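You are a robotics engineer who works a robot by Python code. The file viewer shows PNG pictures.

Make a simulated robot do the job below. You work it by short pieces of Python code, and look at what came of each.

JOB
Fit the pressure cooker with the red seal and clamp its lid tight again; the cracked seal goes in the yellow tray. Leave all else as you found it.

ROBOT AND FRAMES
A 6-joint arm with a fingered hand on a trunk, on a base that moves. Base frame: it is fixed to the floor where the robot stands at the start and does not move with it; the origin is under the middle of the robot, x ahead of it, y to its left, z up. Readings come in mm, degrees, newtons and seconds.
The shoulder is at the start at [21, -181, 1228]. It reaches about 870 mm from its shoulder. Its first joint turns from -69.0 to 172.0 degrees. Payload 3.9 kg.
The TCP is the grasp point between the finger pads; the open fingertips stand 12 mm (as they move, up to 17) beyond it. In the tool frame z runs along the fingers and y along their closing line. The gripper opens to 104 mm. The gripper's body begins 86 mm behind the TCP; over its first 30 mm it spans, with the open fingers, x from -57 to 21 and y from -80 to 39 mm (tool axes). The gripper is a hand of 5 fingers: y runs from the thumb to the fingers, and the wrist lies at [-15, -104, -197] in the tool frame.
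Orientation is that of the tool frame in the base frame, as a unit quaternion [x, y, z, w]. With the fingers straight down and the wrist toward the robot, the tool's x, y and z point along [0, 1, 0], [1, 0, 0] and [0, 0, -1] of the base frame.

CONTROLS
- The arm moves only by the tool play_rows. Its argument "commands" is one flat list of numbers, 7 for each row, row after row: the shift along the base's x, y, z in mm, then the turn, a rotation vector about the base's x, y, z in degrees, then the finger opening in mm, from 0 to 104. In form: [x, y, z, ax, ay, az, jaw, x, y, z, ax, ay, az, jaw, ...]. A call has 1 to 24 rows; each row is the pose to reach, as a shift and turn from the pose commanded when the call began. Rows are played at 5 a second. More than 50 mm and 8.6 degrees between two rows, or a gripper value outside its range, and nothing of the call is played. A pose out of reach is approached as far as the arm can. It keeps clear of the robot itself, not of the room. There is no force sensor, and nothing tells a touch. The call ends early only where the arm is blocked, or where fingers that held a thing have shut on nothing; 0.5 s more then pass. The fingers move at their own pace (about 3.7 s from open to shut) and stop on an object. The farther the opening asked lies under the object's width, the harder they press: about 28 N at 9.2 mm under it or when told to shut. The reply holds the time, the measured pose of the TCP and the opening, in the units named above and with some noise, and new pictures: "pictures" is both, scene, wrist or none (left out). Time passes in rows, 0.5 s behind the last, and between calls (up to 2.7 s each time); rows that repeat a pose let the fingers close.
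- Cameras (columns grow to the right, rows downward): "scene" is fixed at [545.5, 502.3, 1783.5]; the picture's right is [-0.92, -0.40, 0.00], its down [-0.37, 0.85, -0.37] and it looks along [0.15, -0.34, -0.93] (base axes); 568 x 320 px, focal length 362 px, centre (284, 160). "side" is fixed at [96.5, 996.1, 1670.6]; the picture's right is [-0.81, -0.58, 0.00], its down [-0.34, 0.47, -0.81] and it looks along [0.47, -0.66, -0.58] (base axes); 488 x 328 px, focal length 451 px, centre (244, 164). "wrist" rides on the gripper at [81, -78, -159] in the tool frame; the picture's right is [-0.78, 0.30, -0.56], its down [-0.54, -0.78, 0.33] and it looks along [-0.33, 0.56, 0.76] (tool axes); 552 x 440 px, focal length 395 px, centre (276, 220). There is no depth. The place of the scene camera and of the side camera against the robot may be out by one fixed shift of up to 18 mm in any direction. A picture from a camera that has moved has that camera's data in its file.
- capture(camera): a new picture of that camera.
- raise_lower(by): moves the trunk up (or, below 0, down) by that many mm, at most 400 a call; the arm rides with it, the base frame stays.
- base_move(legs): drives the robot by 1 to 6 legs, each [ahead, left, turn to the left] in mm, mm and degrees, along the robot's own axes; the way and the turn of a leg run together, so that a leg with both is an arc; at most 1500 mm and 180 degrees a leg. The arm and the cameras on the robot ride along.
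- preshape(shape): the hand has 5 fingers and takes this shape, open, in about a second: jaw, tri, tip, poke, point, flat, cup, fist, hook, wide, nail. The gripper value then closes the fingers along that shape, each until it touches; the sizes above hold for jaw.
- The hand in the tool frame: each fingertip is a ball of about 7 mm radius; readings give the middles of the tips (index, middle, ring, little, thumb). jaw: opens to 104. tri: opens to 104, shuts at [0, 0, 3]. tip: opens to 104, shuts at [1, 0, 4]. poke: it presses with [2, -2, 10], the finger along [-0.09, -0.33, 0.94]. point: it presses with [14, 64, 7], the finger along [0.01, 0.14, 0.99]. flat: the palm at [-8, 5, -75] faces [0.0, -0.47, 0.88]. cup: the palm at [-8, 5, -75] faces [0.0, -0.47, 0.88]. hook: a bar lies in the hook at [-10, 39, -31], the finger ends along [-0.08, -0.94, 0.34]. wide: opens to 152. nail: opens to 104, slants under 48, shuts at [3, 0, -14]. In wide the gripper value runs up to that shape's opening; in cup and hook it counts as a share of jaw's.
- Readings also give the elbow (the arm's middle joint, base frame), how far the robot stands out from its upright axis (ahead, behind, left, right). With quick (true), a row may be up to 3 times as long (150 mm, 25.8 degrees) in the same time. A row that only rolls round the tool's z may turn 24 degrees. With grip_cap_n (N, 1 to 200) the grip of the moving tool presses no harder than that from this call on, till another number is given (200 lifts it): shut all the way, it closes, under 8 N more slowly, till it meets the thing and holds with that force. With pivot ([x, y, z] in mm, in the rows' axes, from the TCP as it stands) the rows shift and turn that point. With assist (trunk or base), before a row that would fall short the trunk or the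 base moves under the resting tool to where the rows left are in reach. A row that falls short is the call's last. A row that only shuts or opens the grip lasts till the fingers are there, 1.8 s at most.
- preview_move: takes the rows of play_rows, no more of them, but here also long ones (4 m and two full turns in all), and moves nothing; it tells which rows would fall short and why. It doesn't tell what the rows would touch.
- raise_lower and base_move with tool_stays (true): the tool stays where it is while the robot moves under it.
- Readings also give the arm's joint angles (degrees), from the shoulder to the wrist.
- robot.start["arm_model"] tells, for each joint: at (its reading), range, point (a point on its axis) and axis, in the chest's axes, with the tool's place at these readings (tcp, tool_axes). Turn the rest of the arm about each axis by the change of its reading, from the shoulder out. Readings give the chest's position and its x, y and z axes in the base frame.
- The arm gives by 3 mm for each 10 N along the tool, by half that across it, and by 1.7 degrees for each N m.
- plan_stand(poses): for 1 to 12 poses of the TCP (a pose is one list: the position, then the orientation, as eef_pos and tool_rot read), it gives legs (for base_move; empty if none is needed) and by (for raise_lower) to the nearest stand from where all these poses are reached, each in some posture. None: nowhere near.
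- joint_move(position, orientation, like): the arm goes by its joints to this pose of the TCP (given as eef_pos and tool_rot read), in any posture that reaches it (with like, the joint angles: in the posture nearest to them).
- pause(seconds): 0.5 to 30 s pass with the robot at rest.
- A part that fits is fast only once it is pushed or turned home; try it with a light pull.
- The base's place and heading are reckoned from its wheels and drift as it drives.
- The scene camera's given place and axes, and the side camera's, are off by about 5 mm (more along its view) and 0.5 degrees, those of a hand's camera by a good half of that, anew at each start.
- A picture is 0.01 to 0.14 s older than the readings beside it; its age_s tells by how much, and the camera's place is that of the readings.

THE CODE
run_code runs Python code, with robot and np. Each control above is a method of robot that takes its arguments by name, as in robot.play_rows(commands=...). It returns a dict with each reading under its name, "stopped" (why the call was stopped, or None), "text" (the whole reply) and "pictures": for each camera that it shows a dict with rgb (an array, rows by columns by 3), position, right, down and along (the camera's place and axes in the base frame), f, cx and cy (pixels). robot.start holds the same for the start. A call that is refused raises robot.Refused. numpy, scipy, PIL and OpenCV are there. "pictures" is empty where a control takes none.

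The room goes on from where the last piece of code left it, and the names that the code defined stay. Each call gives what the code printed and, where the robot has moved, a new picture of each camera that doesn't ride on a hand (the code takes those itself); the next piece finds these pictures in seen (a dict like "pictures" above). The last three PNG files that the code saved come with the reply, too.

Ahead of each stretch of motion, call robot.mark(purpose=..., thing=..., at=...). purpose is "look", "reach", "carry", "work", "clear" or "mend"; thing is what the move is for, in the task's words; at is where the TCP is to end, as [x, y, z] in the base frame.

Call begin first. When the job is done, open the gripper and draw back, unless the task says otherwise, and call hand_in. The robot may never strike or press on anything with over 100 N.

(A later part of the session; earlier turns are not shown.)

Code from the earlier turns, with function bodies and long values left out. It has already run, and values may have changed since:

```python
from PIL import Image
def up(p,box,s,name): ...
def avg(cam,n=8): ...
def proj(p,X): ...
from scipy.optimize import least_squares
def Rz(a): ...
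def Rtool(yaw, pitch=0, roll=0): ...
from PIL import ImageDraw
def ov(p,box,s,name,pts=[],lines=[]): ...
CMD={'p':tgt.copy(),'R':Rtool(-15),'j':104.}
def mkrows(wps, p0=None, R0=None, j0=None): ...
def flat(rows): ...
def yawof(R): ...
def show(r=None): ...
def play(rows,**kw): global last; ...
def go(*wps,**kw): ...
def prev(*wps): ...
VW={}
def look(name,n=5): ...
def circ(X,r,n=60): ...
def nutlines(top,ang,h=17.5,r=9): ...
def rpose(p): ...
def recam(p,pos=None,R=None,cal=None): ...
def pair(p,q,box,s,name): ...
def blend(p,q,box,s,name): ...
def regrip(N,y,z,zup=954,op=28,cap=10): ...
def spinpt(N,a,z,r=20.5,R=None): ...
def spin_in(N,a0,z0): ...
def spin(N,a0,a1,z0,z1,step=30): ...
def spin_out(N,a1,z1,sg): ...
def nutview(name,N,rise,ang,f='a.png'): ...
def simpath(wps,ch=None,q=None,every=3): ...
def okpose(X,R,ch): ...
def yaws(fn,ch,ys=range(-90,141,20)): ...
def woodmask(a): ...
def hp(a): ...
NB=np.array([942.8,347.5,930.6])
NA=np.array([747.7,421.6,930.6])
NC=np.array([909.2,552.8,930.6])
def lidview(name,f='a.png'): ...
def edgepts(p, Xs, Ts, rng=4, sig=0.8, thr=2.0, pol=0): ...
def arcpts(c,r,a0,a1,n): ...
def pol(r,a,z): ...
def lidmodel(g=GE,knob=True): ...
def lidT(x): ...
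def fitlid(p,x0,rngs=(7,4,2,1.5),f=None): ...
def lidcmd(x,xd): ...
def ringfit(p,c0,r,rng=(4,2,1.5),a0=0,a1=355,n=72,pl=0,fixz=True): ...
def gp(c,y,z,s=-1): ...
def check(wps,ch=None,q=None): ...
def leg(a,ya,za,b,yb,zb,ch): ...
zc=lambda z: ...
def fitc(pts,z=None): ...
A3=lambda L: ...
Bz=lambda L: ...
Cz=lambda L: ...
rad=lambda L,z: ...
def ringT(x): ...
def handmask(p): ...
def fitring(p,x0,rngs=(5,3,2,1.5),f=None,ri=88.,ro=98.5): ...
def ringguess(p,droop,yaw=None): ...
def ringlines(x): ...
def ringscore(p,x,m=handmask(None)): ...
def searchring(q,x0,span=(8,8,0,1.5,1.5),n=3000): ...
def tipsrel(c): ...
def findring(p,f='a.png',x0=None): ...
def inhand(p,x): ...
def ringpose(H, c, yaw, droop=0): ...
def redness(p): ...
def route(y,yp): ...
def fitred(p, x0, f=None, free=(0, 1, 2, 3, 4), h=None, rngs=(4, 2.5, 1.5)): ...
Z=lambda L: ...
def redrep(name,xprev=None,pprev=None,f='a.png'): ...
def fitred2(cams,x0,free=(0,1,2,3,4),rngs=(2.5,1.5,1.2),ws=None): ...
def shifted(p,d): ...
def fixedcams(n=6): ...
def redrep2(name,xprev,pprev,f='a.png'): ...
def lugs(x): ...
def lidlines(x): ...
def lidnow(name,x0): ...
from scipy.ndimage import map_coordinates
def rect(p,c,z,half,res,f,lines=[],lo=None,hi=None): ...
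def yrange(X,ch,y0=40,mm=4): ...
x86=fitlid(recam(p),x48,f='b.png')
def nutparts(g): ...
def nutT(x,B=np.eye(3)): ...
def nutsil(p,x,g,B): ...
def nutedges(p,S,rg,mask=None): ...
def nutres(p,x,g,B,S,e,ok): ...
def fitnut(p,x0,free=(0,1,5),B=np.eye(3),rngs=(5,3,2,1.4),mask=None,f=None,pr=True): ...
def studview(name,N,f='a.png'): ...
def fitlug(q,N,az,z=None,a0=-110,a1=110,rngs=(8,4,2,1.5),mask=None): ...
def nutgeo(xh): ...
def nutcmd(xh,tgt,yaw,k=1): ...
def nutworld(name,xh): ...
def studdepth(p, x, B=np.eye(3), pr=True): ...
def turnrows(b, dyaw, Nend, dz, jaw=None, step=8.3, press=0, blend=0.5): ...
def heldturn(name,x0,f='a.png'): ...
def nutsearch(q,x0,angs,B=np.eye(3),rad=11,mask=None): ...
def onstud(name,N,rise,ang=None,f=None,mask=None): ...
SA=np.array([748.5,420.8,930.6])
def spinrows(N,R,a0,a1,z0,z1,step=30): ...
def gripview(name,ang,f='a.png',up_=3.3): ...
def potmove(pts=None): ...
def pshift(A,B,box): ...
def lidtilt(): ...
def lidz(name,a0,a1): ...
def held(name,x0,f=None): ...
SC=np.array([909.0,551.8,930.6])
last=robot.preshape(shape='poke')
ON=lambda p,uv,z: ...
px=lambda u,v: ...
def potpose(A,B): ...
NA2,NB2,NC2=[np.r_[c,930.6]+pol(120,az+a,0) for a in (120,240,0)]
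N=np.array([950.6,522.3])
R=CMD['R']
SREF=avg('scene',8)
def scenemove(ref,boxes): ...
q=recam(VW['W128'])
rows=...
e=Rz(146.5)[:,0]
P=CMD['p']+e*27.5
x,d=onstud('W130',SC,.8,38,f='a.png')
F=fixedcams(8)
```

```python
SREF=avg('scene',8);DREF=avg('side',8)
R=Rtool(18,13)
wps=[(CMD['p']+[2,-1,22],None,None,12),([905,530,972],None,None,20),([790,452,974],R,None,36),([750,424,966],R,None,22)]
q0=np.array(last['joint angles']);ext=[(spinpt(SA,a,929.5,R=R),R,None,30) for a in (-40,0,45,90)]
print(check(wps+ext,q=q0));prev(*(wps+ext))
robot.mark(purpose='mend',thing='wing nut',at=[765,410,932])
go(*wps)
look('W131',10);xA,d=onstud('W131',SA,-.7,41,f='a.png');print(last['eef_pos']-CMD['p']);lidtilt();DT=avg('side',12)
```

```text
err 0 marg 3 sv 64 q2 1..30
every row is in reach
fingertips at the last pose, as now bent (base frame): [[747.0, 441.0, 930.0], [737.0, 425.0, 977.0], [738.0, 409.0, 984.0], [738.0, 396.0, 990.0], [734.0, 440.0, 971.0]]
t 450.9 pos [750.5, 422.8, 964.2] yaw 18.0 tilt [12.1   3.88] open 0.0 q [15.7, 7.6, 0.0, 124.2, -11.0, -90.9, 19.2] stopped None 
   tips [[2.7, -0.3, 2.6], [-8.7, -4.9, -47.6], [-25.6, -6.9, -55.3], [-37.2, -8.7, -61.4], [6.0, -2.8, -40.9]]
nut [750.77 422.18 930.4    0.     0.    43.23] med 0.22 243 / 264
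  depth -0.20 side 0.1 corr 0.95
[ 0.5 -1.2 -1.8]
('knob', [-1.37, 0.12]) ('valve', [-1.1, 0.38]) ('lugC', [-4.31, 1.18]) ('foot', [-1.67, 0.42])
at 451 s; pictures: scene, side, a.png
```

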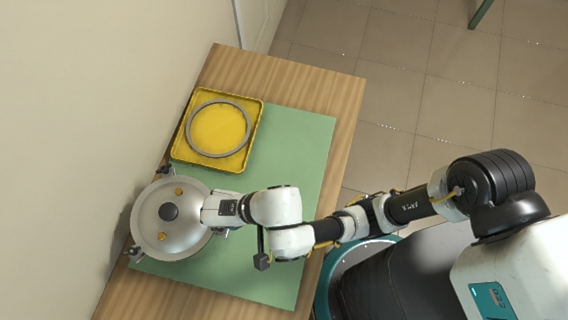

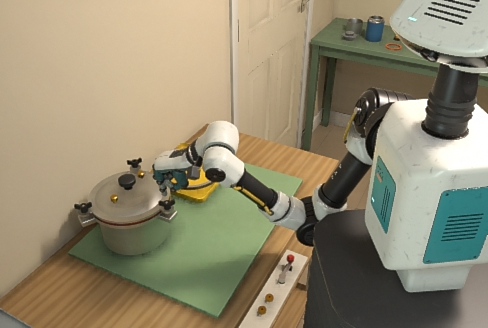

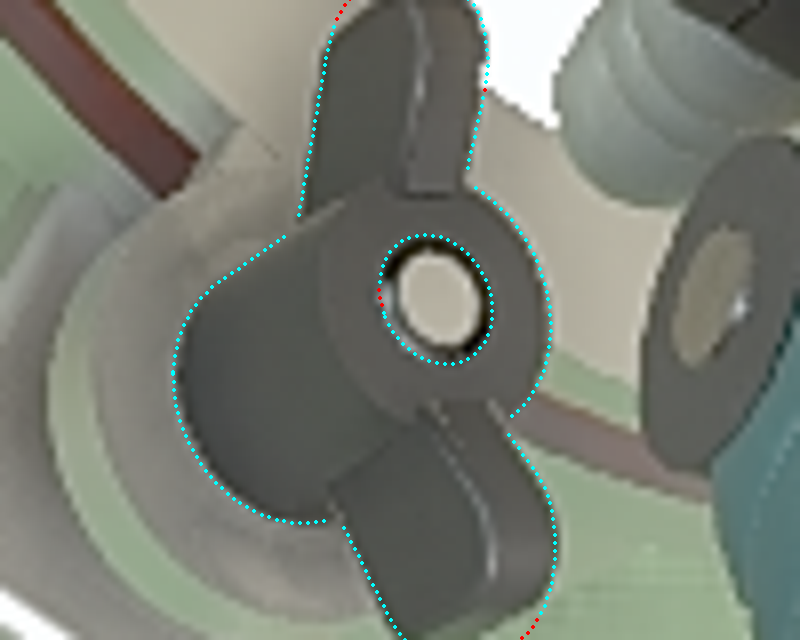

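```python
SA=np.array([750.3,422.3,930.6])
def liddrop(ref):
    Dn=avg('side',16)
    print(*[(nm,pshift(ref,Dn,box).tolist()) for nm,box in (('knob',(116,171,136,188)),('valve',(108,192,121,205)),('valveB',(136,169,146,180)),('nutC',(72,200,92,210)),('seal',(104,217,135,226)),('foot',(100,236,160,258)))]);return Dn
rows=mkrows([(spinpt(SA,-35,950,R=R),R,None,22),(spinpt(SA,-25,929.5,R=R),R,None,11)])+spinrows(SA,R,-25,38,929.5,929.5,step=16)
play(rows);D_1=liddrop(DT)
```

```text
t 452.9 pos [766.9, 431.9, 932.7] yaw 18.0 tilt [12.1   3.88] open 0.0 q [14.6, 7.5, 0.0, 118.0, -11.2, -83.8, 20.7] stopped None 
   tips [[2.1, 0.9, 2.8], [-8.7, -4.9, -47.6], [-25.6, -6.9, -55.3], [-37.2, -8.7, -61.4], [6.0, -2.8, -40.9]]
('knob', [-0.07, 0.28]) ('valve', [0.12, 0.27]) ('valveB', [-0.1, 0.29]) ('nutC', [-0.03, 0.01]) ('seal', [-0.06, 0.09]) ('foot', [0.04, 0.07])
at 453 s; pictures: scene, side
```

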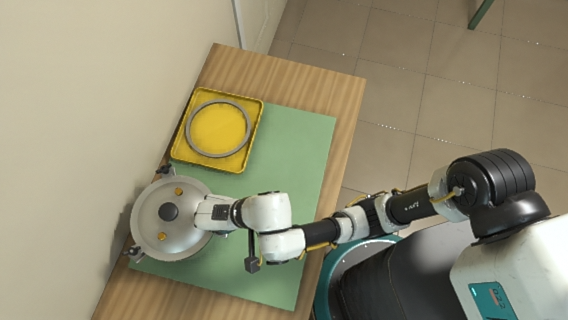

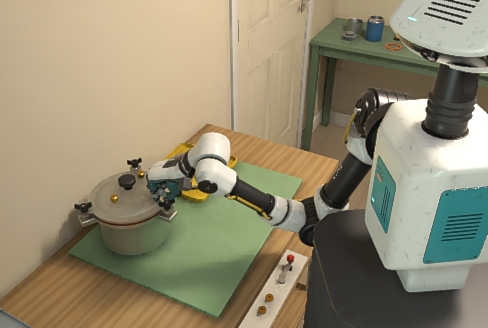

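```python
play(spinrows(SA,R,38,80,929.5,929.6,step=21));D_2=liddrop(DT)
```

```text
t 453.7 pos [754.1, 438.8, 931.8] yaw 17.8 tilt [12.2   3.79] open 0.0 q [14.2, 3.8, 0.0, 119.1, -14.3, -84.1, 18.8] stopped None 
   tips [[2.0, 2.0, 4.6], [-8.7, -4.9, -47.6], [-25.6, -6.9, -55.3], [-37.2, -8.7, -61.4], [6.0, -2.8, -40.9]]
('knob', [-0.14, 0.27]) ('valve', [0.11, 0.06]) ('valveB', [-0.19, 0.35]) ('nutC', [-0.02, 0.01]) ('seal', [-0.07, 0.06]) ('foot', [-0.01, 0.0])
at 454 s; pictures: scene, side
```

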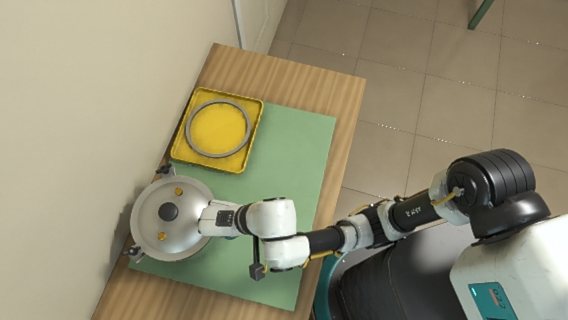

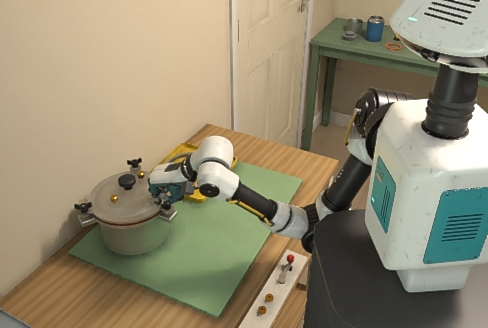

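```python
SB=np.array([944.0,348.8,930.6]);R2=Rtool(15,15)
rows=[(spinpt(SA,74,934,R=R),R,0),(spinpt(SA,60,950,R=R),R,0)]
play(rows+[(np.array(p,float),Q,0) for p,Q in (([775,420,970],R),([810,390,980],R),([850,365,982],R2),([895,352,980],R2),([928,349,976],R2),([944,348,972],R2))]) if robot.mark(purpose='reach',thing='wing nut',at=[960,338,938]) or True else None
look('W132',10);xB,d=onstud('W132',SB,4.8,56,f='a.png');print(last['eef_pos']-CMD['p']);DT2=liddrop(DT)
F=fixedcams(8);ov(F[0],(200,212,240,246),20,'b.png',lines=nutlines([SA[0],SA[1],930.6],111))
```

```text
t 455.9 pos [941.6, 346.7, 972.6] yaw 15.3 tilt [14.13  4.08] open 0.0 q [27.9, 35.1, 0.0, 93.0, 13.4, -70.8, 25.6] stopped None 
   tips [[1.9, 1.2, 3.0], [-8.7, -4.9, -47.6], [-25.6, -6.9, -55.3], [-37.2, -8.7, -61.4], [6.0, -2.8, -40.9]]
nut [942.61 349.43 935.9    0.     0.    56.81] med 0.21 247 / 271
  depth 5.30 side 0.1 corr 0.90
[-2.4 -1.3  0.6]
('knob', [-0.17, 0.46]) ('valve', [0.14, 0.09]) ('valveB', [-0.29, 0.3]) ('nutC', [0.0, -0.03]) ('seal', [-0.3, 0.02]) ('foot', [-0.08, -0.2])
at 456 s; pictures: scene, side, a.png, b.png
```

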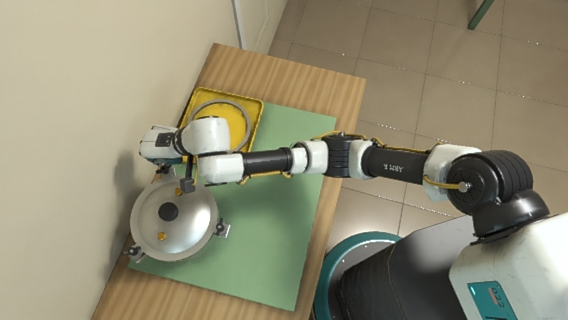

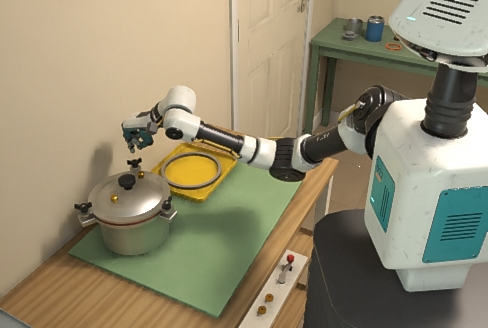

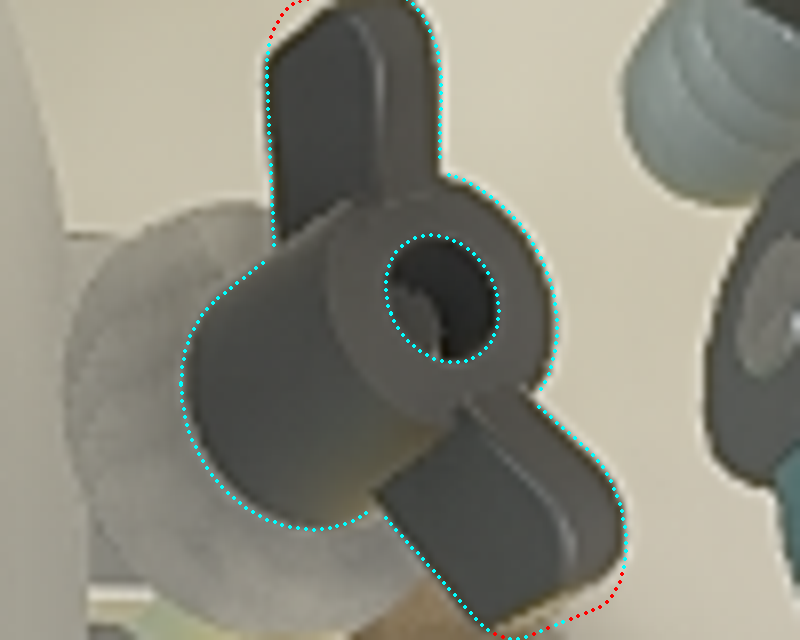

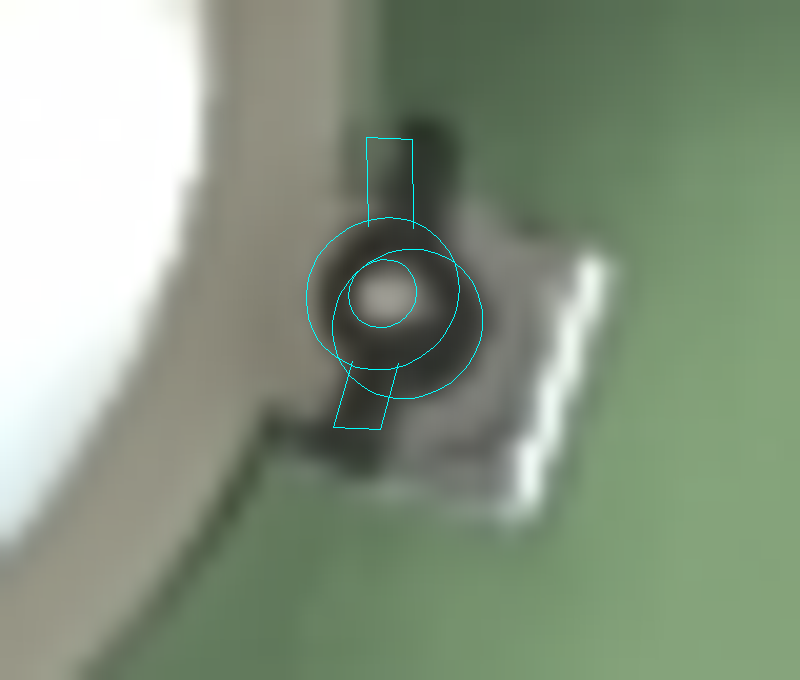

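```python
SB=np.array([944.2,350.0,930.6]);R=CMD['R']
rows=mkrows([(spinpt(SB,-25,956,R=R),R,None,20),(spinpt(SB,-35,935.2,R=R),R,None,11)])+spinrows(SB,R,-35,-1150,935.2,931.5)
robot.mark(purpose='work',thing='wing nut',at=rows[-1][0].tolist())
play(rows)
look('W133',10);xB,d=onstud('W133',SB,1.,80,f='a.png');print(last['eef_pos']-CMD['p']);_=liddrop(DT2)
```

```text
t 465.4 pos [950.3, 328.3, 933.9] yaw 15.1 tilt [14.4   3.85] open 0.0 q [23.9, 36.5, 0.0, 89.3, 14.1, -63.5, 26.4] stopped None 
   tips [[2.4, -2.5, 1.9], [-8.7, -4.9, -47.6], [-25.6, -6.9, -55.3], [-37.2, -8.7, -61.4], [6.5, -3.1, -40.3]]
nut [943.46 349.88 932.1    0.     0.    81.89] med 0.22 259 / 313
  depth 1.40 side -0.0 corr 0.98
[-0.55  0.15 -0.64]
('knob', [0.05, -0.01]) ('valve', [-0.03, -0.01]) ('valveB', [0.16, 0.06]) ('nutC', [-0.01, 0.02]) ('seal', [-0.0, 0.04]) ('foot', [0.05, 0.01])
at 465 s; pictures: scene, side, a.png
```

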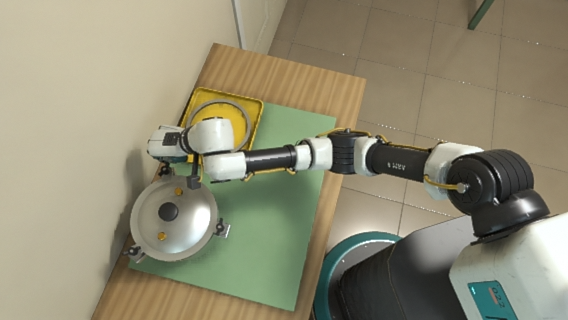

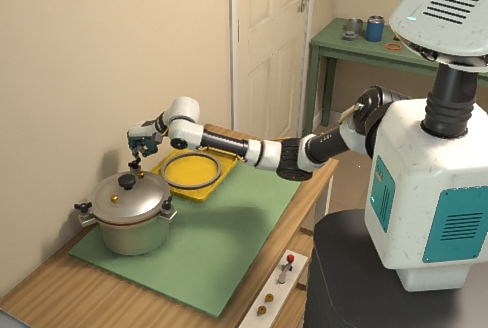

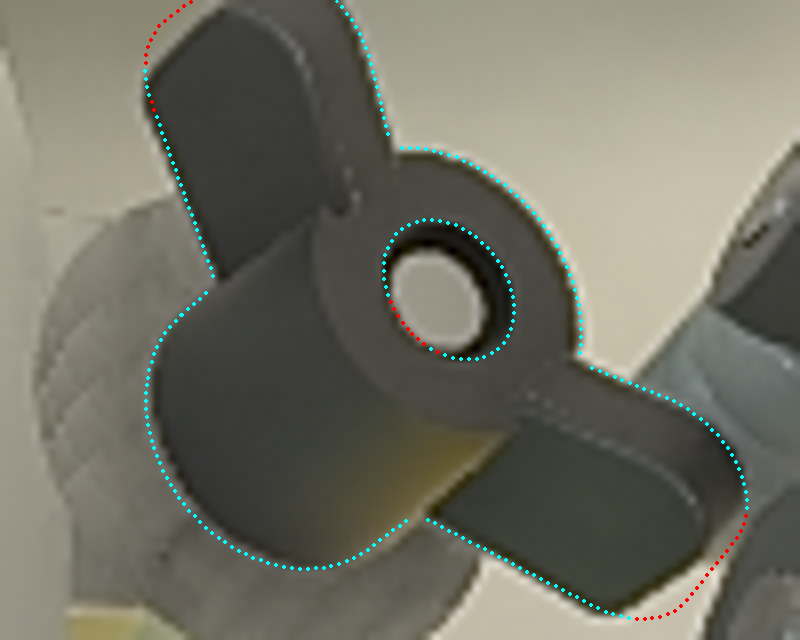

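```python
def staged(N,a,steps,z0,z1,cam,ref,boxes):
    tot=sum(steps);done=0
    for s in steps:
        za=z0+(z1-z0)*done/tot;done+=s;zb=z0+(z1-z0)*done/tot
        rows=spinrows(N,CMD['R'],a,a-s,za,zb);a-=s
        global last
        last=robot.play_rows(commands=flat(rows));CMD.update(p=rows[-1][0].copy())
        p=avg(cam,4);sh=[pshift(ref,p,b) for b in boxes];m=np.median([np.linalg.norm(x) for x in sh])
        print(a,a%360,[x.tolist() for x in sh],last['fingertips'][0],np.round(last['eef_pos']-CMD['p'],1),last['stopped'])
        if m>.8 or last['stopped']:print('STOP');break
    return a
aB=staged(SB,-1150,[110,40,60,60,40,40,40,35],931.5,930.,'side',DT2,[(116,171,136,188),(72,200,92,210),(157,198,178,222)])
look('W134',10);xB,d=onstud('W134',SB,-.4,(aB-28)%180,f='a.png');print(last['eef_pos']-CMD['p']);_=liddrop(DT2)
```

```text
-1260 180 [[-0.01, -0.04], [-0.03, 0.05], [0.02, -0.05]] [4.0, -7.0, -0.3] [-1.3 -0.6 -0.2] None
-1300 140 [[-1.62, -2.4], [1.12, 1.39], [1.83, -6.99]] [1.7, -0.8, 2.4] [ 0.3 -0.1  0.4] None
STOP
nut [939.76 356.01 930.7    0.     0.   140.76] med 0.51 47 / 225
  depth -0.75 side 0.4 corr 0.23
[ 0.27 -0.09  0.39]
('knob', [-1.63, -2.41]) ('valve', [1.39, -1.57]) ('valveB', [-4.34, -2.88]) ('nutC', [1.12, 1.39]) ('seal', [-1.48, -2.56]) ('foot', [-1.46, -2.77])
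at 468 s; pictures: scene, side, a.png
```

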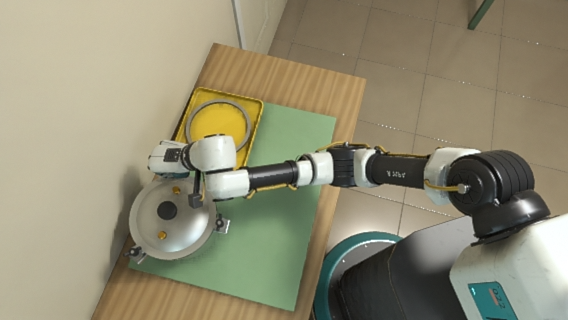

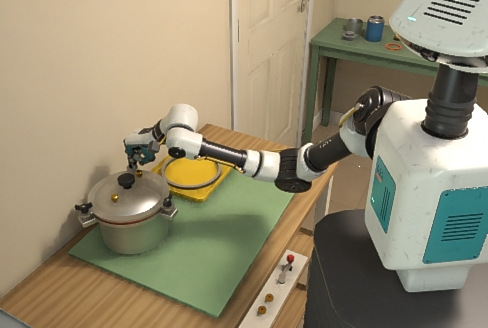

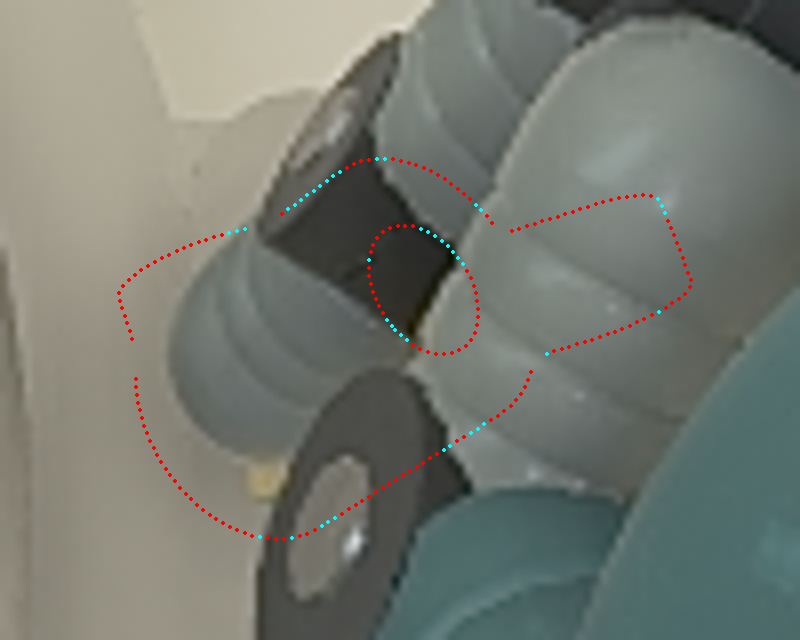

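```python
def lugmeas(n,N,az,ang=None,ingrip=None):
    q=recam(VW[n])
    if ingrip is not None:
        pos,Rt=rpose(VW[n]);N=pos+Rt@[-2,-2,0];zt=pos[2]+3.3;ang=yawof(Rt)+ingrip
    else: zt=931.1
    x=nutsearch(q,[N[0],N[1],zt,0,0,0],np.arange(0,180,4) if ang is None else ang+np.arange(-12,13,4),rad=14);x=fitnut(q,x,rngs=(2.5,2,1.4),pr=False);d=studdepth(q,x,pr=False)
    im=rect(q,x,zt-18.3,22,.11,None,[(circ(x,16),'red')]);ImageDraw.Draw(im).text((4,4),n+' d %.2f'%d,fill='yellow');return q,x,d,im
LM={}
W=Image.new('RGB',(1600,1200))
for i,(n,N,az,ang,ig) in enumerate((('W37',NA,189,9,None),('W40',NA,189,9,None),('W38',NA,189,None,100),('W41',NA,189,None,74),('W96',NA,189,142,None),('W95',NA,189,80,None),('W99',NA,189,None,113),('W98',NA,189,None,110),('W106',NA,189,None,113),('W105',NA,189,None,108),('W108',NA,189,None,114),('W131',SA,189,43,None))):
    LM[n]=lugmeas(n,N,az,ang,ig);W.paste(LM[n][3],(i%4*400,i//4*400))
W.save('a.png')
```

```text
Traceback (most recent call last):
  File "code178", line 11, in <module>
    LM[n]=lugmeas(n,N,az,ang,ig);W.paste(LM[n][3],(i%4*400,i//4*400))
          ~~~~~~~^^^^^^^^^^^^^^^
  File "code178", line 7, in lugmeas
    im=rect(q,x,zt-18.3,22,.11,None,[(circ(x,16),'red')]);ImageDraw.Draw(im).text((4,4),n+' d %.2f'%d,fill='yellow');return q,x,d,im
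                                      ~~~~^^^^^^
  File "code16", line 20, in circ
    def circ(X,r,n=60): return [np.array(X)+r*np.array([np.cos(t),np.sin(t),0]) for t in np.linspace(0,2*np.pi,n)]
                                ~~~~~~~~~~~^~~~~~~~~~~~~~~~~~~~~~~~~~~~~~~~~~~~
ValueError: operands could not be broadcast together with shapes (6,) (3,)
at 468 s; pictures: none, as the robot has not moved
```

```python
def lugmeas(n,N,az,ang=None,ingrip=None):
    q=recam(VW[n])
    if ingrip is not None:
        pos,Rt=rpose(VW[n]);N=pos+Rt@[-2,-2,0];zt=pos[2]+3.3;ang=yawof(Rt)+ingrip
    else: zt=931.1
    x=nutsearch(q,[N[0],N[1],zt,0,0,0],np.arange(0,180,4) if ang is None else ang+np.arange(-12,13,4),rad=14);x=fitnut(q,x,rngs=(2.5,2,1.4),pr=False);d=studdepth(q,x,pr=False)
    im=rect(q,x,zt-18.3,22,.11,None,[(circ(x[:3],16),'red')],lo=10,hi=190);ImageDraw.Draw(im).text((4,4),n+' d %.2f'%d,fill='yellow');return q,x,d,im
LM={}
W=Image.new('RGB',(1600,1200))
for i,(n,N,az,ang,ig) in enumerate((('W37',NA,189,9,None),('W40',NA,189,9,None),('W38',NA,189,None,100),('W41',NA,189,None,74),('W96',NA,189,142,None),('W95',NA,189,80,None),('W99',NA,189,None,113),('W98',NA,189,None,110),('W106',NA,189,None,113),('W105',NA,189,None,108),('W108',NA,189,None,114),('W131',SA,189,43,None))):
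    LM[n]=lugmeas(n,N,az,ang,ig);W.paste(LM[n][3],(i%4*400,i//4*400))
W.save('a.png')
```

```text
at 468 s; pictures: a.png
```

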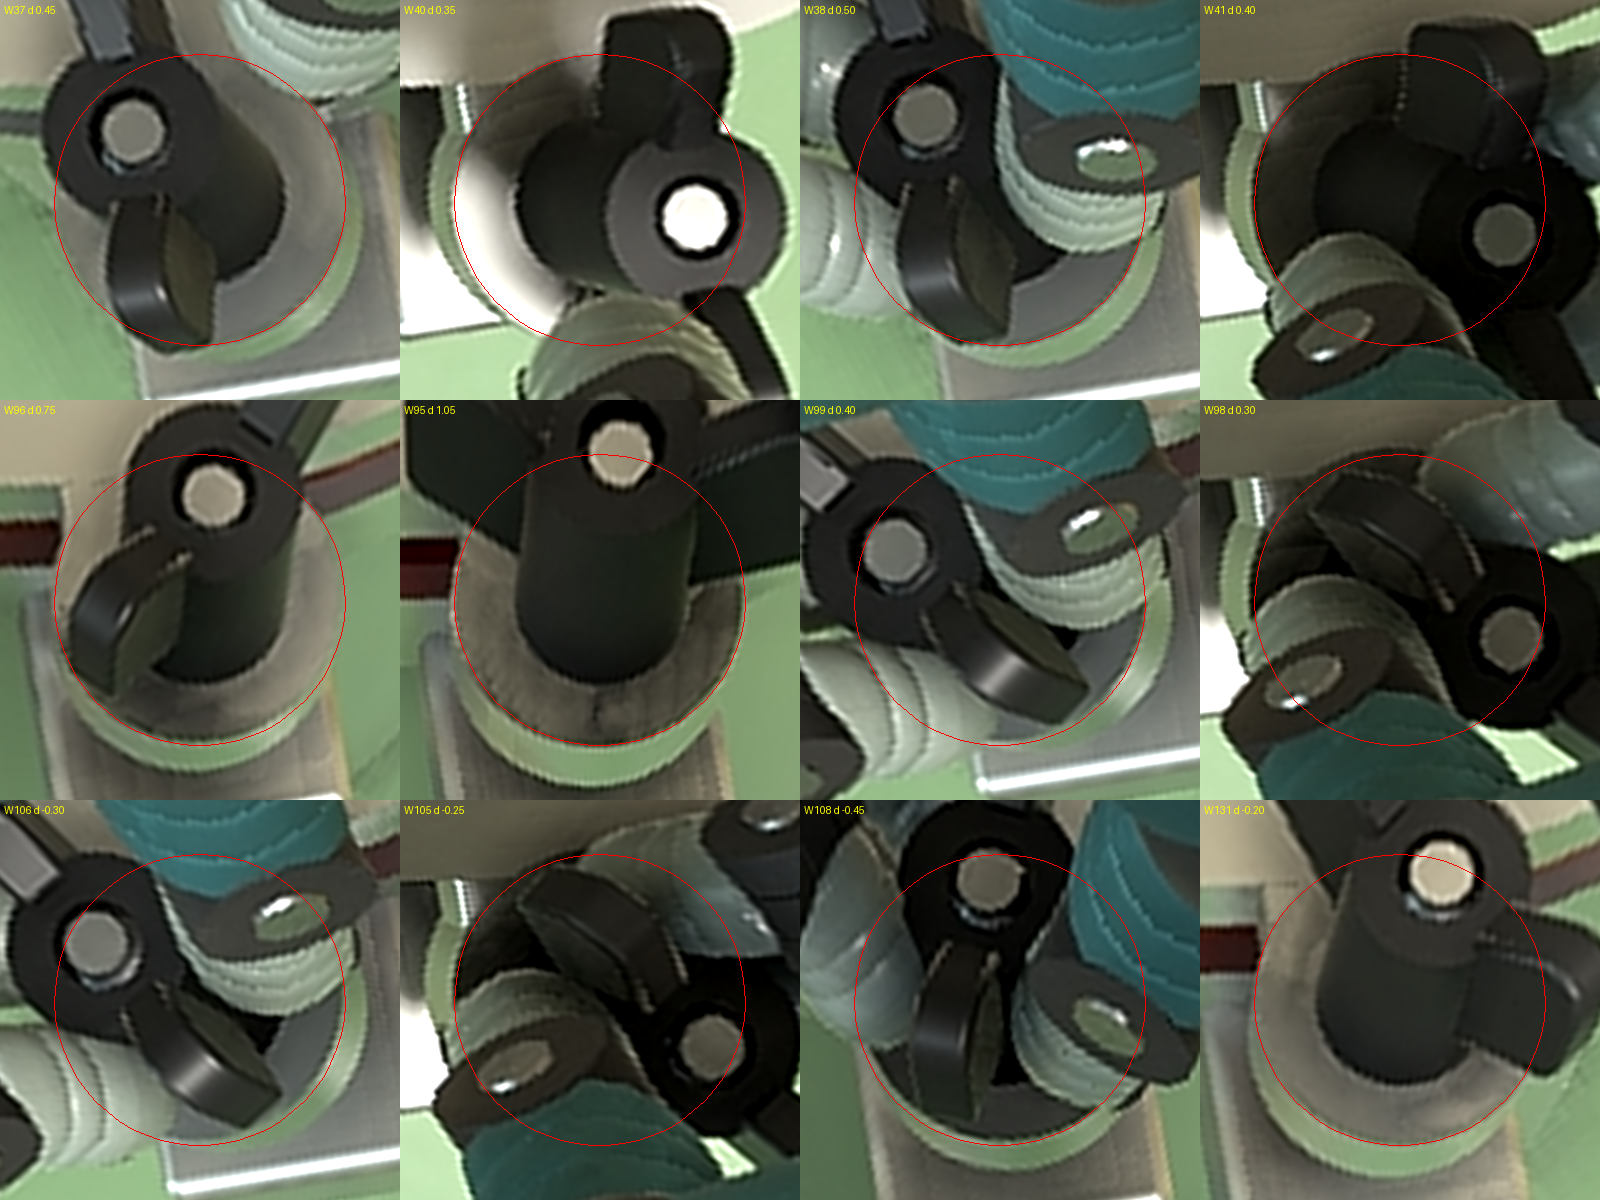

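```python
def lugedge(n,azs):
    q,x,d,_=LM[n];out=[];a=np.asarray(q['rgb'],float);rs=np.arange(14,18.01,.05)
    for az in azs:
        P=np.array([[x[0]+r*np.cos(np.radians(az+da)),x[1]+r*np.sin(np.radians(az+da)),x[2]-18.3] for da in (-3,-1.5,0,1.5,3) for r in rs]);uv=proj(q,P)-.5
        v=map_coordinates(a[...,1],[uv[:,1],uv[:,0]],order=3).reshape(5,-1).mean(0);g=np.gradient(v);k=abs(g).argmax()
        e=Rz(az)[:2,0];c=q['position']-np.r_[x[:2]+16*e,x[2]-18.3];out.append((az,rs[k],c[:2]@e/c[2]))
    return np.array(out)
def solveh(sets,R=None):
    E=np.vstack([lugedge(n,a) for n,a in sets]);A=np.c_[np.cos(np.radians(E[:,0])),np.sin(np.radians(E[:,0])),E[:,2]]
    s=least_squares(lambda v:A@v-(E[:,1]-16),[0,0,0],loss='soft_l1',f_scale=.05);print([n for n,_ in sets],'dx,dy,h',np.round(s.x+[0,0,18.3],2),'res',np.round(s.fun,2))
solveh([('W38',range(190,261,14)),('W41',range(70,106,9))])
solveh([('W37',range(200,281,16)),('W40',range(100,140,9))])
solveh([('W99',range(225,271,9)),('W98',range(68,91,5))])
solveh([('W106',range(225,271,9)),('W105',range(68,86,4))])
for n in ('W95','W96','W131','W108'):print(n,LM[n][2],np.round(lugedge(n,range(130,251,20))[:,1:].T,2))
```

```text
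['W38', 'W41'] dx,dy,h [ 0.05  0.12 18.77] res [-0.06  0.09 -0.01  0.02  0.04 -1.05  0.03 -0.03  0.01 -0.02]
['W37', 'W40'] dx,dy,h [-0.04  0.08 18.73] res [ 0.03  0.08  0.    0.02 -1.93 -0.14  0.07  0.05 -1.77 -1.34 -0.97]
['W99', 'W98'] dx,dy,h [ 0.59  0.33 18.87] res [-0.01  0.09 -0.05 -0.04 -0.02  0.5  -0.01  0.   -0.04  0.01  0.05]
['W106', 'W105'] dx,dy,h [ 0.46  0.3  18.17] res [-0.11  0.07  0.    0.    0.01 -0.01 -0.02  0.01 -0.02  0.01  0.03]
W95 1.0500000000000025 [[16.45 16.4  16.25 16.1  15.95 15.75 15.75]
 [ 0.52  0.67  0.74  0.7   0.56  0.34  0.07]]
W96 0.7500000000000018 [[16.05 15.8  15.7  15.55 15.5  16.9  15.3 ]
 [ 0.37  0.48  0.52  0.5   0.4   0.24  0.05]]
W131 -0.19999999999999885 [[16.   15.85 15.9  16.   16.05 16.25 18.  ]
 [ 0.52  0.62  0.63  0.55  0.4   0.18 -0.06]]
W108 -0.44999999999999907 [[15.15 15.2  15.45 15.55 15.9  17.45 16.55]
 [ 0.27  0.43  0.52  0.54  0.48  0.36  0.18]]
at 468 s; pictures: none, as the robot has not moved
```

```python
def lugmeas2(n,N,dep,ang=None,ingrip=None):
    q=recam(VW[n])
    if ingrip is not None:
        pos,Rt=rpose(VW[n]);N=pos+Rt@[0,0,-3.7];zt=pos[2]+3.7;ang=yawof(Rt)+ingrip
    else: zt=930.6+dep
    x=nutsearch(q,[N[0],N[1],zt,0,0,0],ang+np.arange(-12,13,4),rad=14);x=fitnut(q,x,rngs=(2.5,2,1.4),pr=False);x[2]-=dep
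    im=rect(q,x,x[2]-18.3,22,.11,None,[(circ(x[:3],16),'red')],lo=10,hi=170);ImageDraw.Draw(im).text((4,4),n+' d %.2f'%dep,fill='yellow');return q,x,dep,im
W=Image.new('RGB',(1600,1200))
for i,(n,N,dep,ang,ig) in enumerate((('W116',NB,5.4,None,87),('W117',NB,5.1,None,90),('W132',SB,5.1,57,None),('W133',SB,1.45,82,None),('W29',NB,.45,10,None),('W32',NB,.8,124,None),('W123',NC,5.4,None,84),('W124',NC,5.17,None,92),('W125',NC,5.17,81,None),('W127',NC2,.97,133,None),('W130',NC,1.25,47,None),('W5',NC-[0,4,0],.45,9,None))):
    LM[n]=lugmeas2(n,N,dep,ang,ig);W.paste(LM[n][3],(i%4*400,i//4*400))
W.save('a.png')
```

```text
at 468 s; pictures: a.png
```

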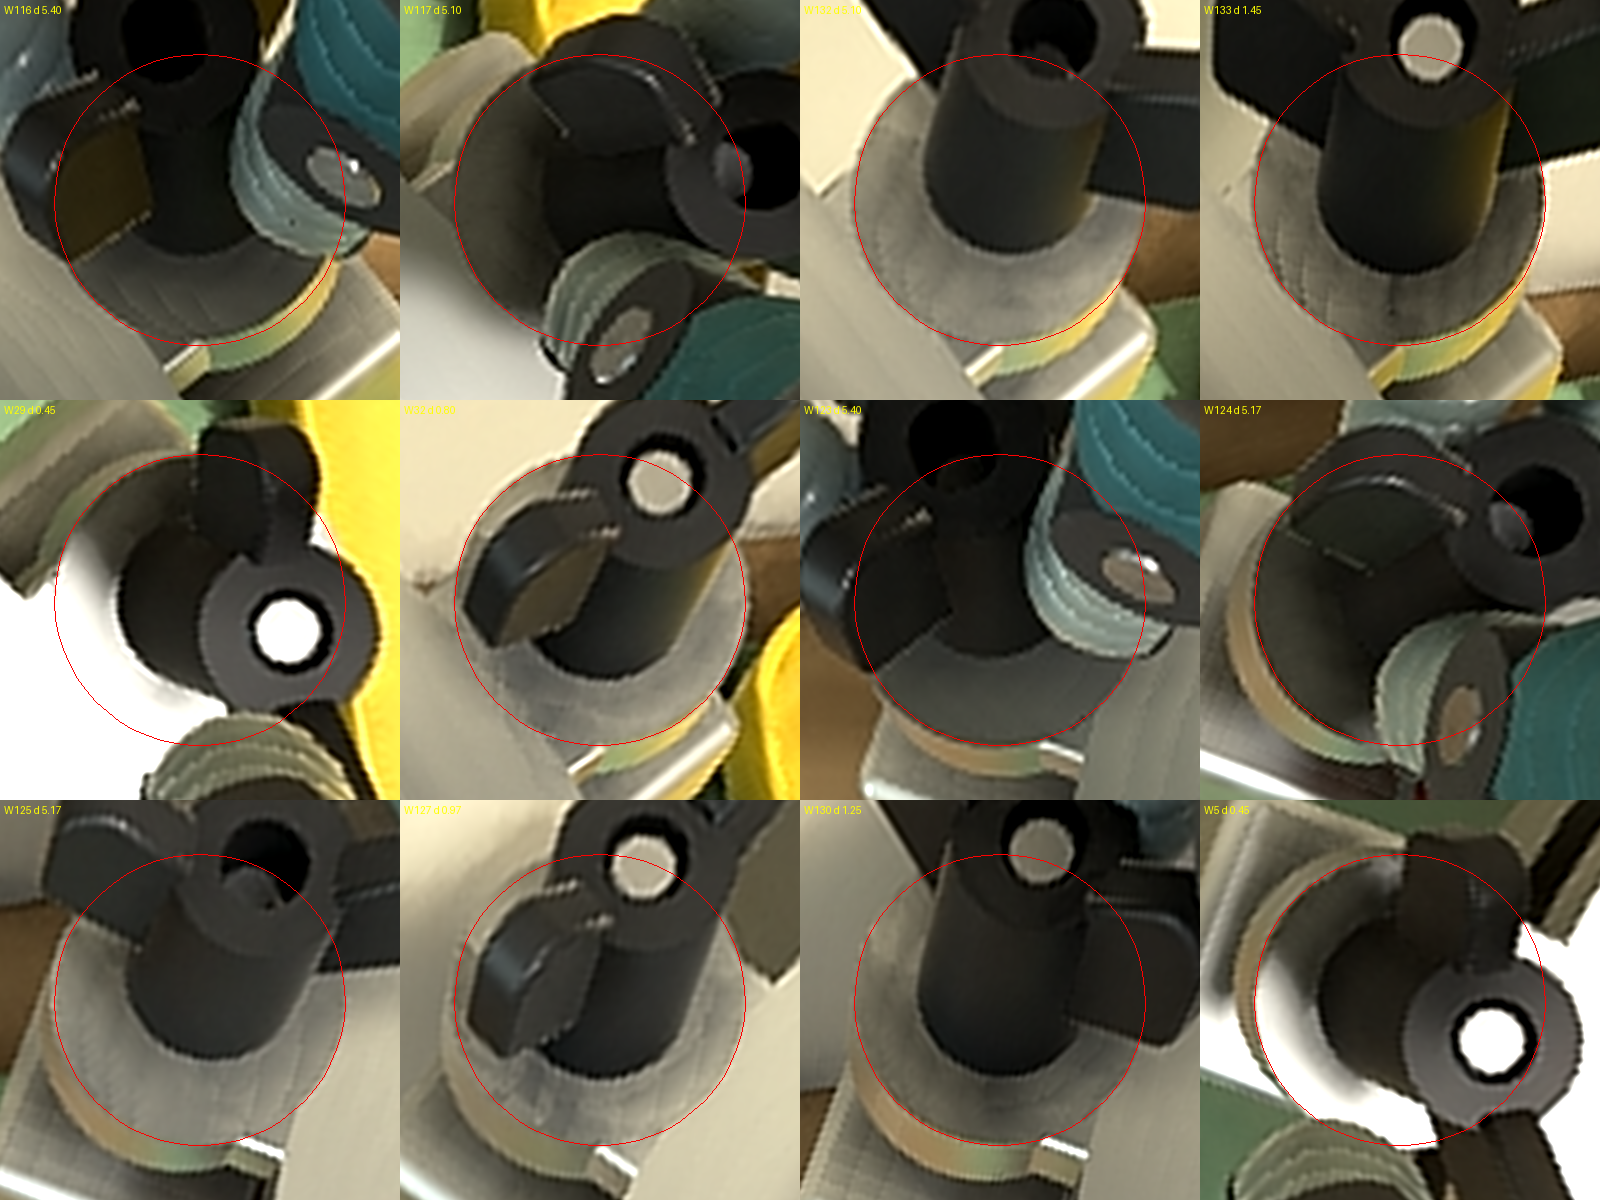

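```python
solveh([('W116',range(185,236,10)),('W117',range(35,76,8))])
solveh([('W29',range(35,66,8)),('W32',range(190,226,8))])
solveh([('W123',range(135,186,10)),('W124',range(75,166,15)),('W125',range(115,186,14))])
for n,a in (('W116',range(185,236,10)),('W132',[45,60,75,190,200,210,220,230,265]),('W133',[70,190,200,210,220,230,265,275]),('W32',[45,60,75,190,200,210,220,230,265,275]),('W125',range(70,191,15)),('W127',range(70,171,15)),('W130',range(70,191,15))):
    E=lugedge(n,a);print(n);print(np.round(E.T,2))
```

```text
['W116', 'W117'] dx,dy,h [ 0.42  0.47 18.04] res [-0.01  0.02 -0.03 -0.   -0.    0.02 -0.08  0.02 -0.    0.02  0.08 -0.06]
['W29', 'W32'] dx,dy,h [-0.03 -0.83 19.6 ] res [-0.01 -0.    0.11 -0.03  0.91 -1.17 -0.81  0.78  0.  ]
['W123', 'W124', 'W125'] dx,dy,h [-0.41  0.46 17.84] res [-0.03  0.01 -0.06 -0.05 -0.18 -0.08 -0.03 -0.   -0.05 -0.01 -0.04  0.01 -0.06  0.2   1.14  0.11  0.61  0.19  0.16]
W116
[[185.   195.   205.   215.   225.   235.  ]
 [ 15.4   15.3   15.3   15.25  15.25  15.25]
 [  0.57   0.58   0.56   0.53   0.47   0.4 ]]
W132
[[ 45.    60.    75.   190.   200.   210.   220.   230.   265.  ]
 [ 16.7   16.35  16.4   15.7   15.7   17.9   17.1   15.6   16.1 ]
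 [ -0.41  -0.23  -0.04   0.55   0.48   0.4    0.3    0.19  -0.24]]
W133
[[ 70.   190.   200.   210.   220.   230.   265.   275.  ]
 [ 16.5   15.7   15.65  15.65  15.55  15.6   15.8   15.9 ]
 [ -0.23   0.66   0.6    0.51   0.41   0.29  -0.19  -0.33]]
W32
[[ 45.    60.    75.   190.   200.   210.   220.   230.   265.   275.  ]
 [ 16.15  15.95  14.15  15.9   18.    17.6   16.9   16.35  16.4   16.4 ]
 [ -0.3   -0.12   0.07   0.48   0.4    0.3    0.19   0.07  -0.35  -0.46]]
W125
[[ 70.    85.   100.   115.   130.   145.   160.   175.   190.  ]
 [ 16.7   17.45  16.45  16.2   15.25  16.25  16.25  18.    16.1 ]
 [ -0.01   0.15   0.29   0.41   0.49   0.54   0.54   0.5    0.42]]
W127
[[ 70.    85.   100.   115.   130.   145.   160.  ]
 [ 14.    14.1   14.8   15.75  14.2   14.    15.75]
 [ -0.11   0.09   0.28   0.44   0.56   0.64   0.67]]
W130
[[ 70.    85.   100.   115.   130.   145.   160.   175.   190.  ]
 [ 15.95  15.9   15.7   18.    15.95  15.95  15.85  15.85  15.85]
 [ -0.17   0.04   0.25   0.43   0.57   0.67   0.71   0.7    0.63]]
at 468 s; pictures: none, as the robot has not moved
```

```python
P=CMD['p']+[-3.5,1,1]
robot.mark(purpose='mend',thing='wing nut',at=[950,355,970])
go((P,None,None,5),(P+[0,0,20],None,None,10),([950,355,970],None,None,16))
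look('W135',10);xB,d=onstud('W135',SB+[8,5,0],.5,None,f='a.png');print(last['eef_pos']-CMD['p'])
F=fixedcams(8);ov(F[0],(105,120,265,290),6.5,'b.png',lines=lidlines(x86))
q=recam(VW['W135']);q['rgb']=255*(q['rgb']/255)**.7;ov(q,(60,200,360,440),4,'c.png')
```

```text
t 469.1 pos [949.1, 353.6, 969.7] yaw 15.0 tilt [14.08  3.8 ] open 0.0 q [30.0, 33.3, 0.0, 90.1, 11.9, -70.0, 24.1] stopped None 
   tips [[2.4, 1.0, 2.5], [-8.7, -4.9, -47.6], [-25.6, -6.9, -55.3], [-37.2, -8.7, -61.4], [6.3, -3.6, -41.0]]
nut [951.58 352.83 931.6    0.     0.   160.51] med 0.2 212 / 224
  depth 0.80 side -0.0 corr 0.98
[-0.9 -1.4 -0.3]
at 469 s; pictures: scene, side, a.png, b.png, c.png
```

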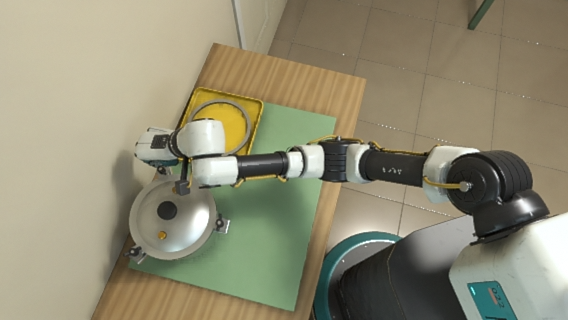

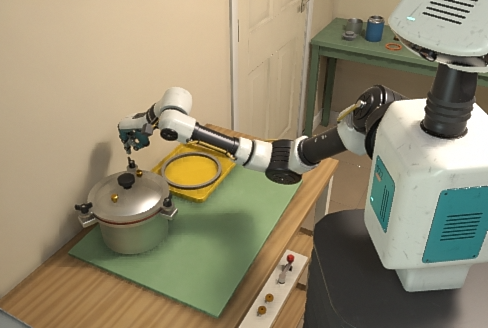

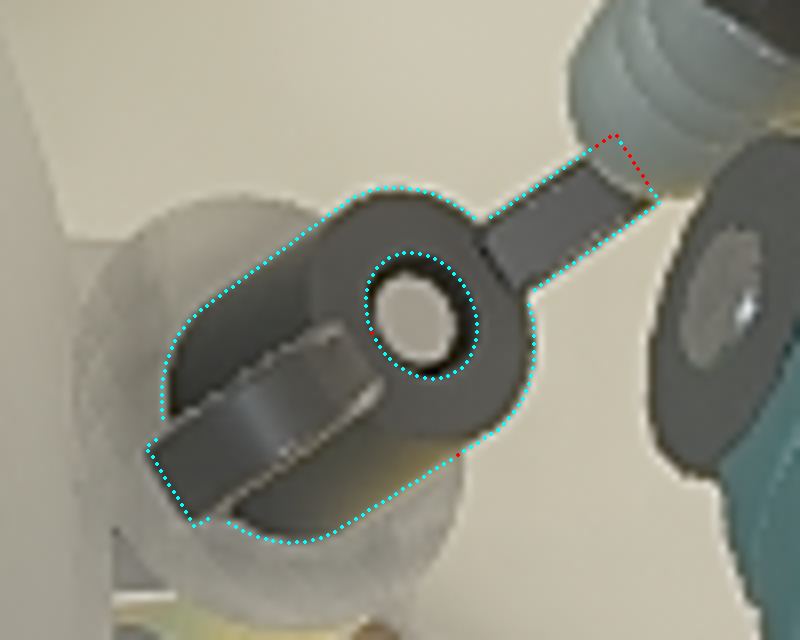

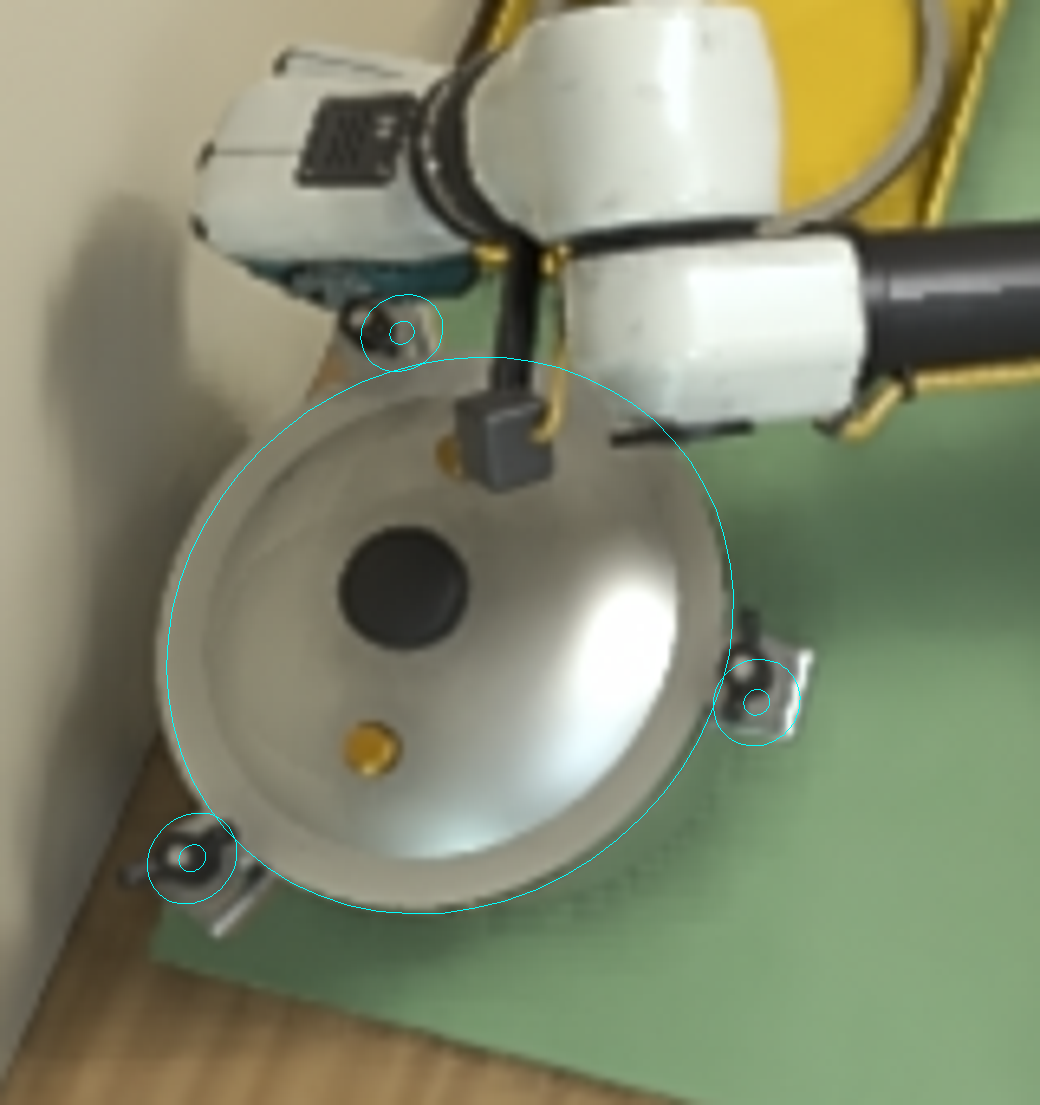

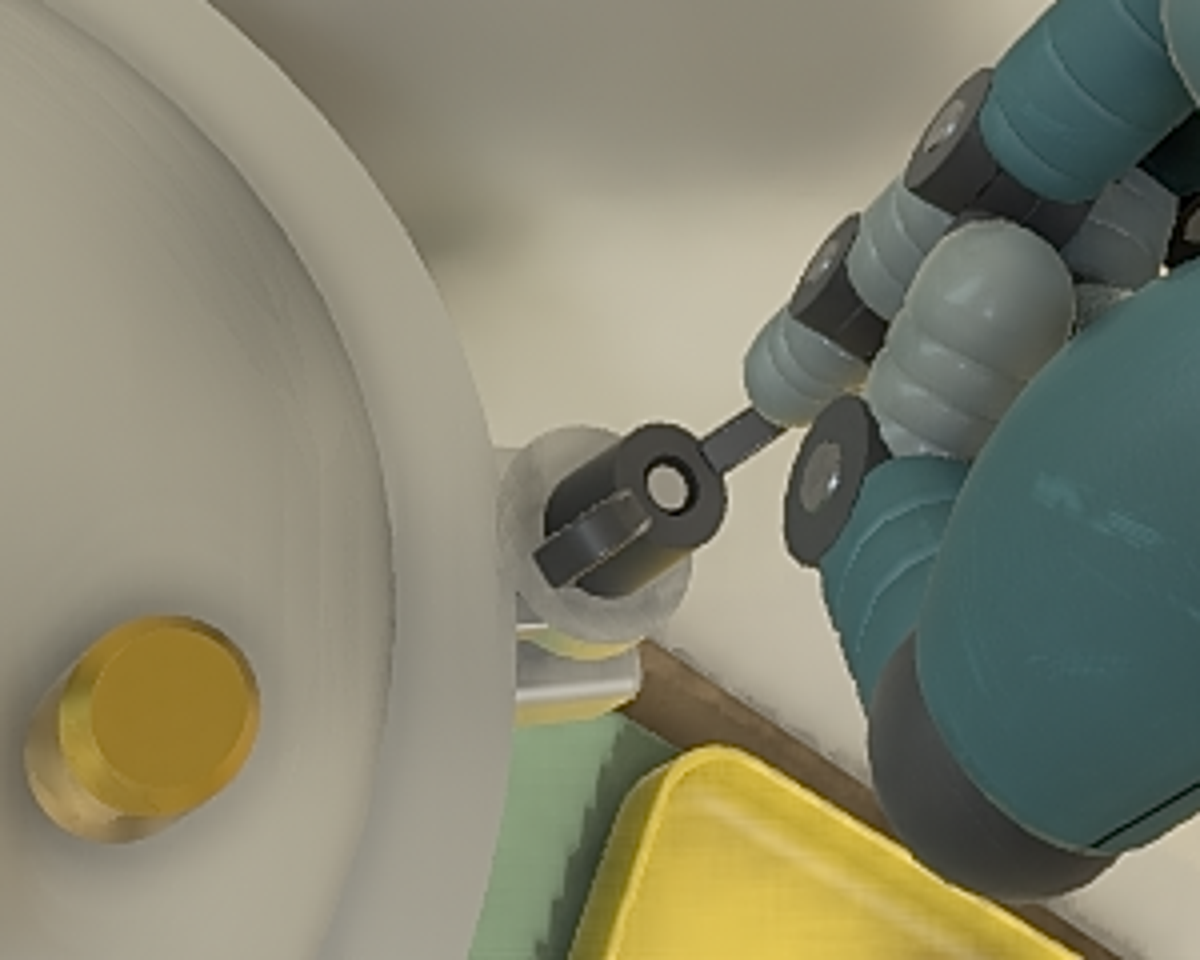

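```python
robot.mark(purpose='reach',thing='wing nut',at=[952,354,928])
go(([944,352,968],Rtool(42,2),None,12))
last=robot.preshape(shape='tri');show();CMD['j']=104
look('W136',10);xB,d=onstud('W136',xB[:3],.5,160,f='a.png');off=np.array(last['eef_pos'])-CMD['p'];print(off)
DT3=avg('side',12)
```

```text
t 470.5 pos [944.3, 351.0, 967.4] yaw 42.1 tilt [1.47 1.61] open 0.0 q [40.6, 38.4, 0.0, 78.6, 39.9, -80.3, -8.3] stopped None 
   tips [[2.4, 1.0, 2.5], [-8.7, -4.9, -47.6], [-25.6, -6.9, -55.3], [-37.2, -8.7, -61.4], [6.3, -3.6, -41.0]]
t 471.4 pos [944.4, 350.9, 967.3] yaw 42.0 tilt [1.47 1.6 ] open 94.9 q [40.6, 38.4, 0.0, 78.6, 39.8, -80.3, -8.2] stopped None 
   tips [[8.1, 54.4, 4.6], [-8.7, 53.2, 3.8], [-25.6, -6.9, -55.3], [-37.2, -8.7, -61.4], [2.1, -54.8, 4.0]]
nut [953.04 351.78 931.6    0.     0.   160.69] med 0.21 211 / 219
  depth 0.85 side -0.0 corr 0.98
[ 0.4 -1.1 -0.7]
at 471 s; pictures: scene, side, a.png
```

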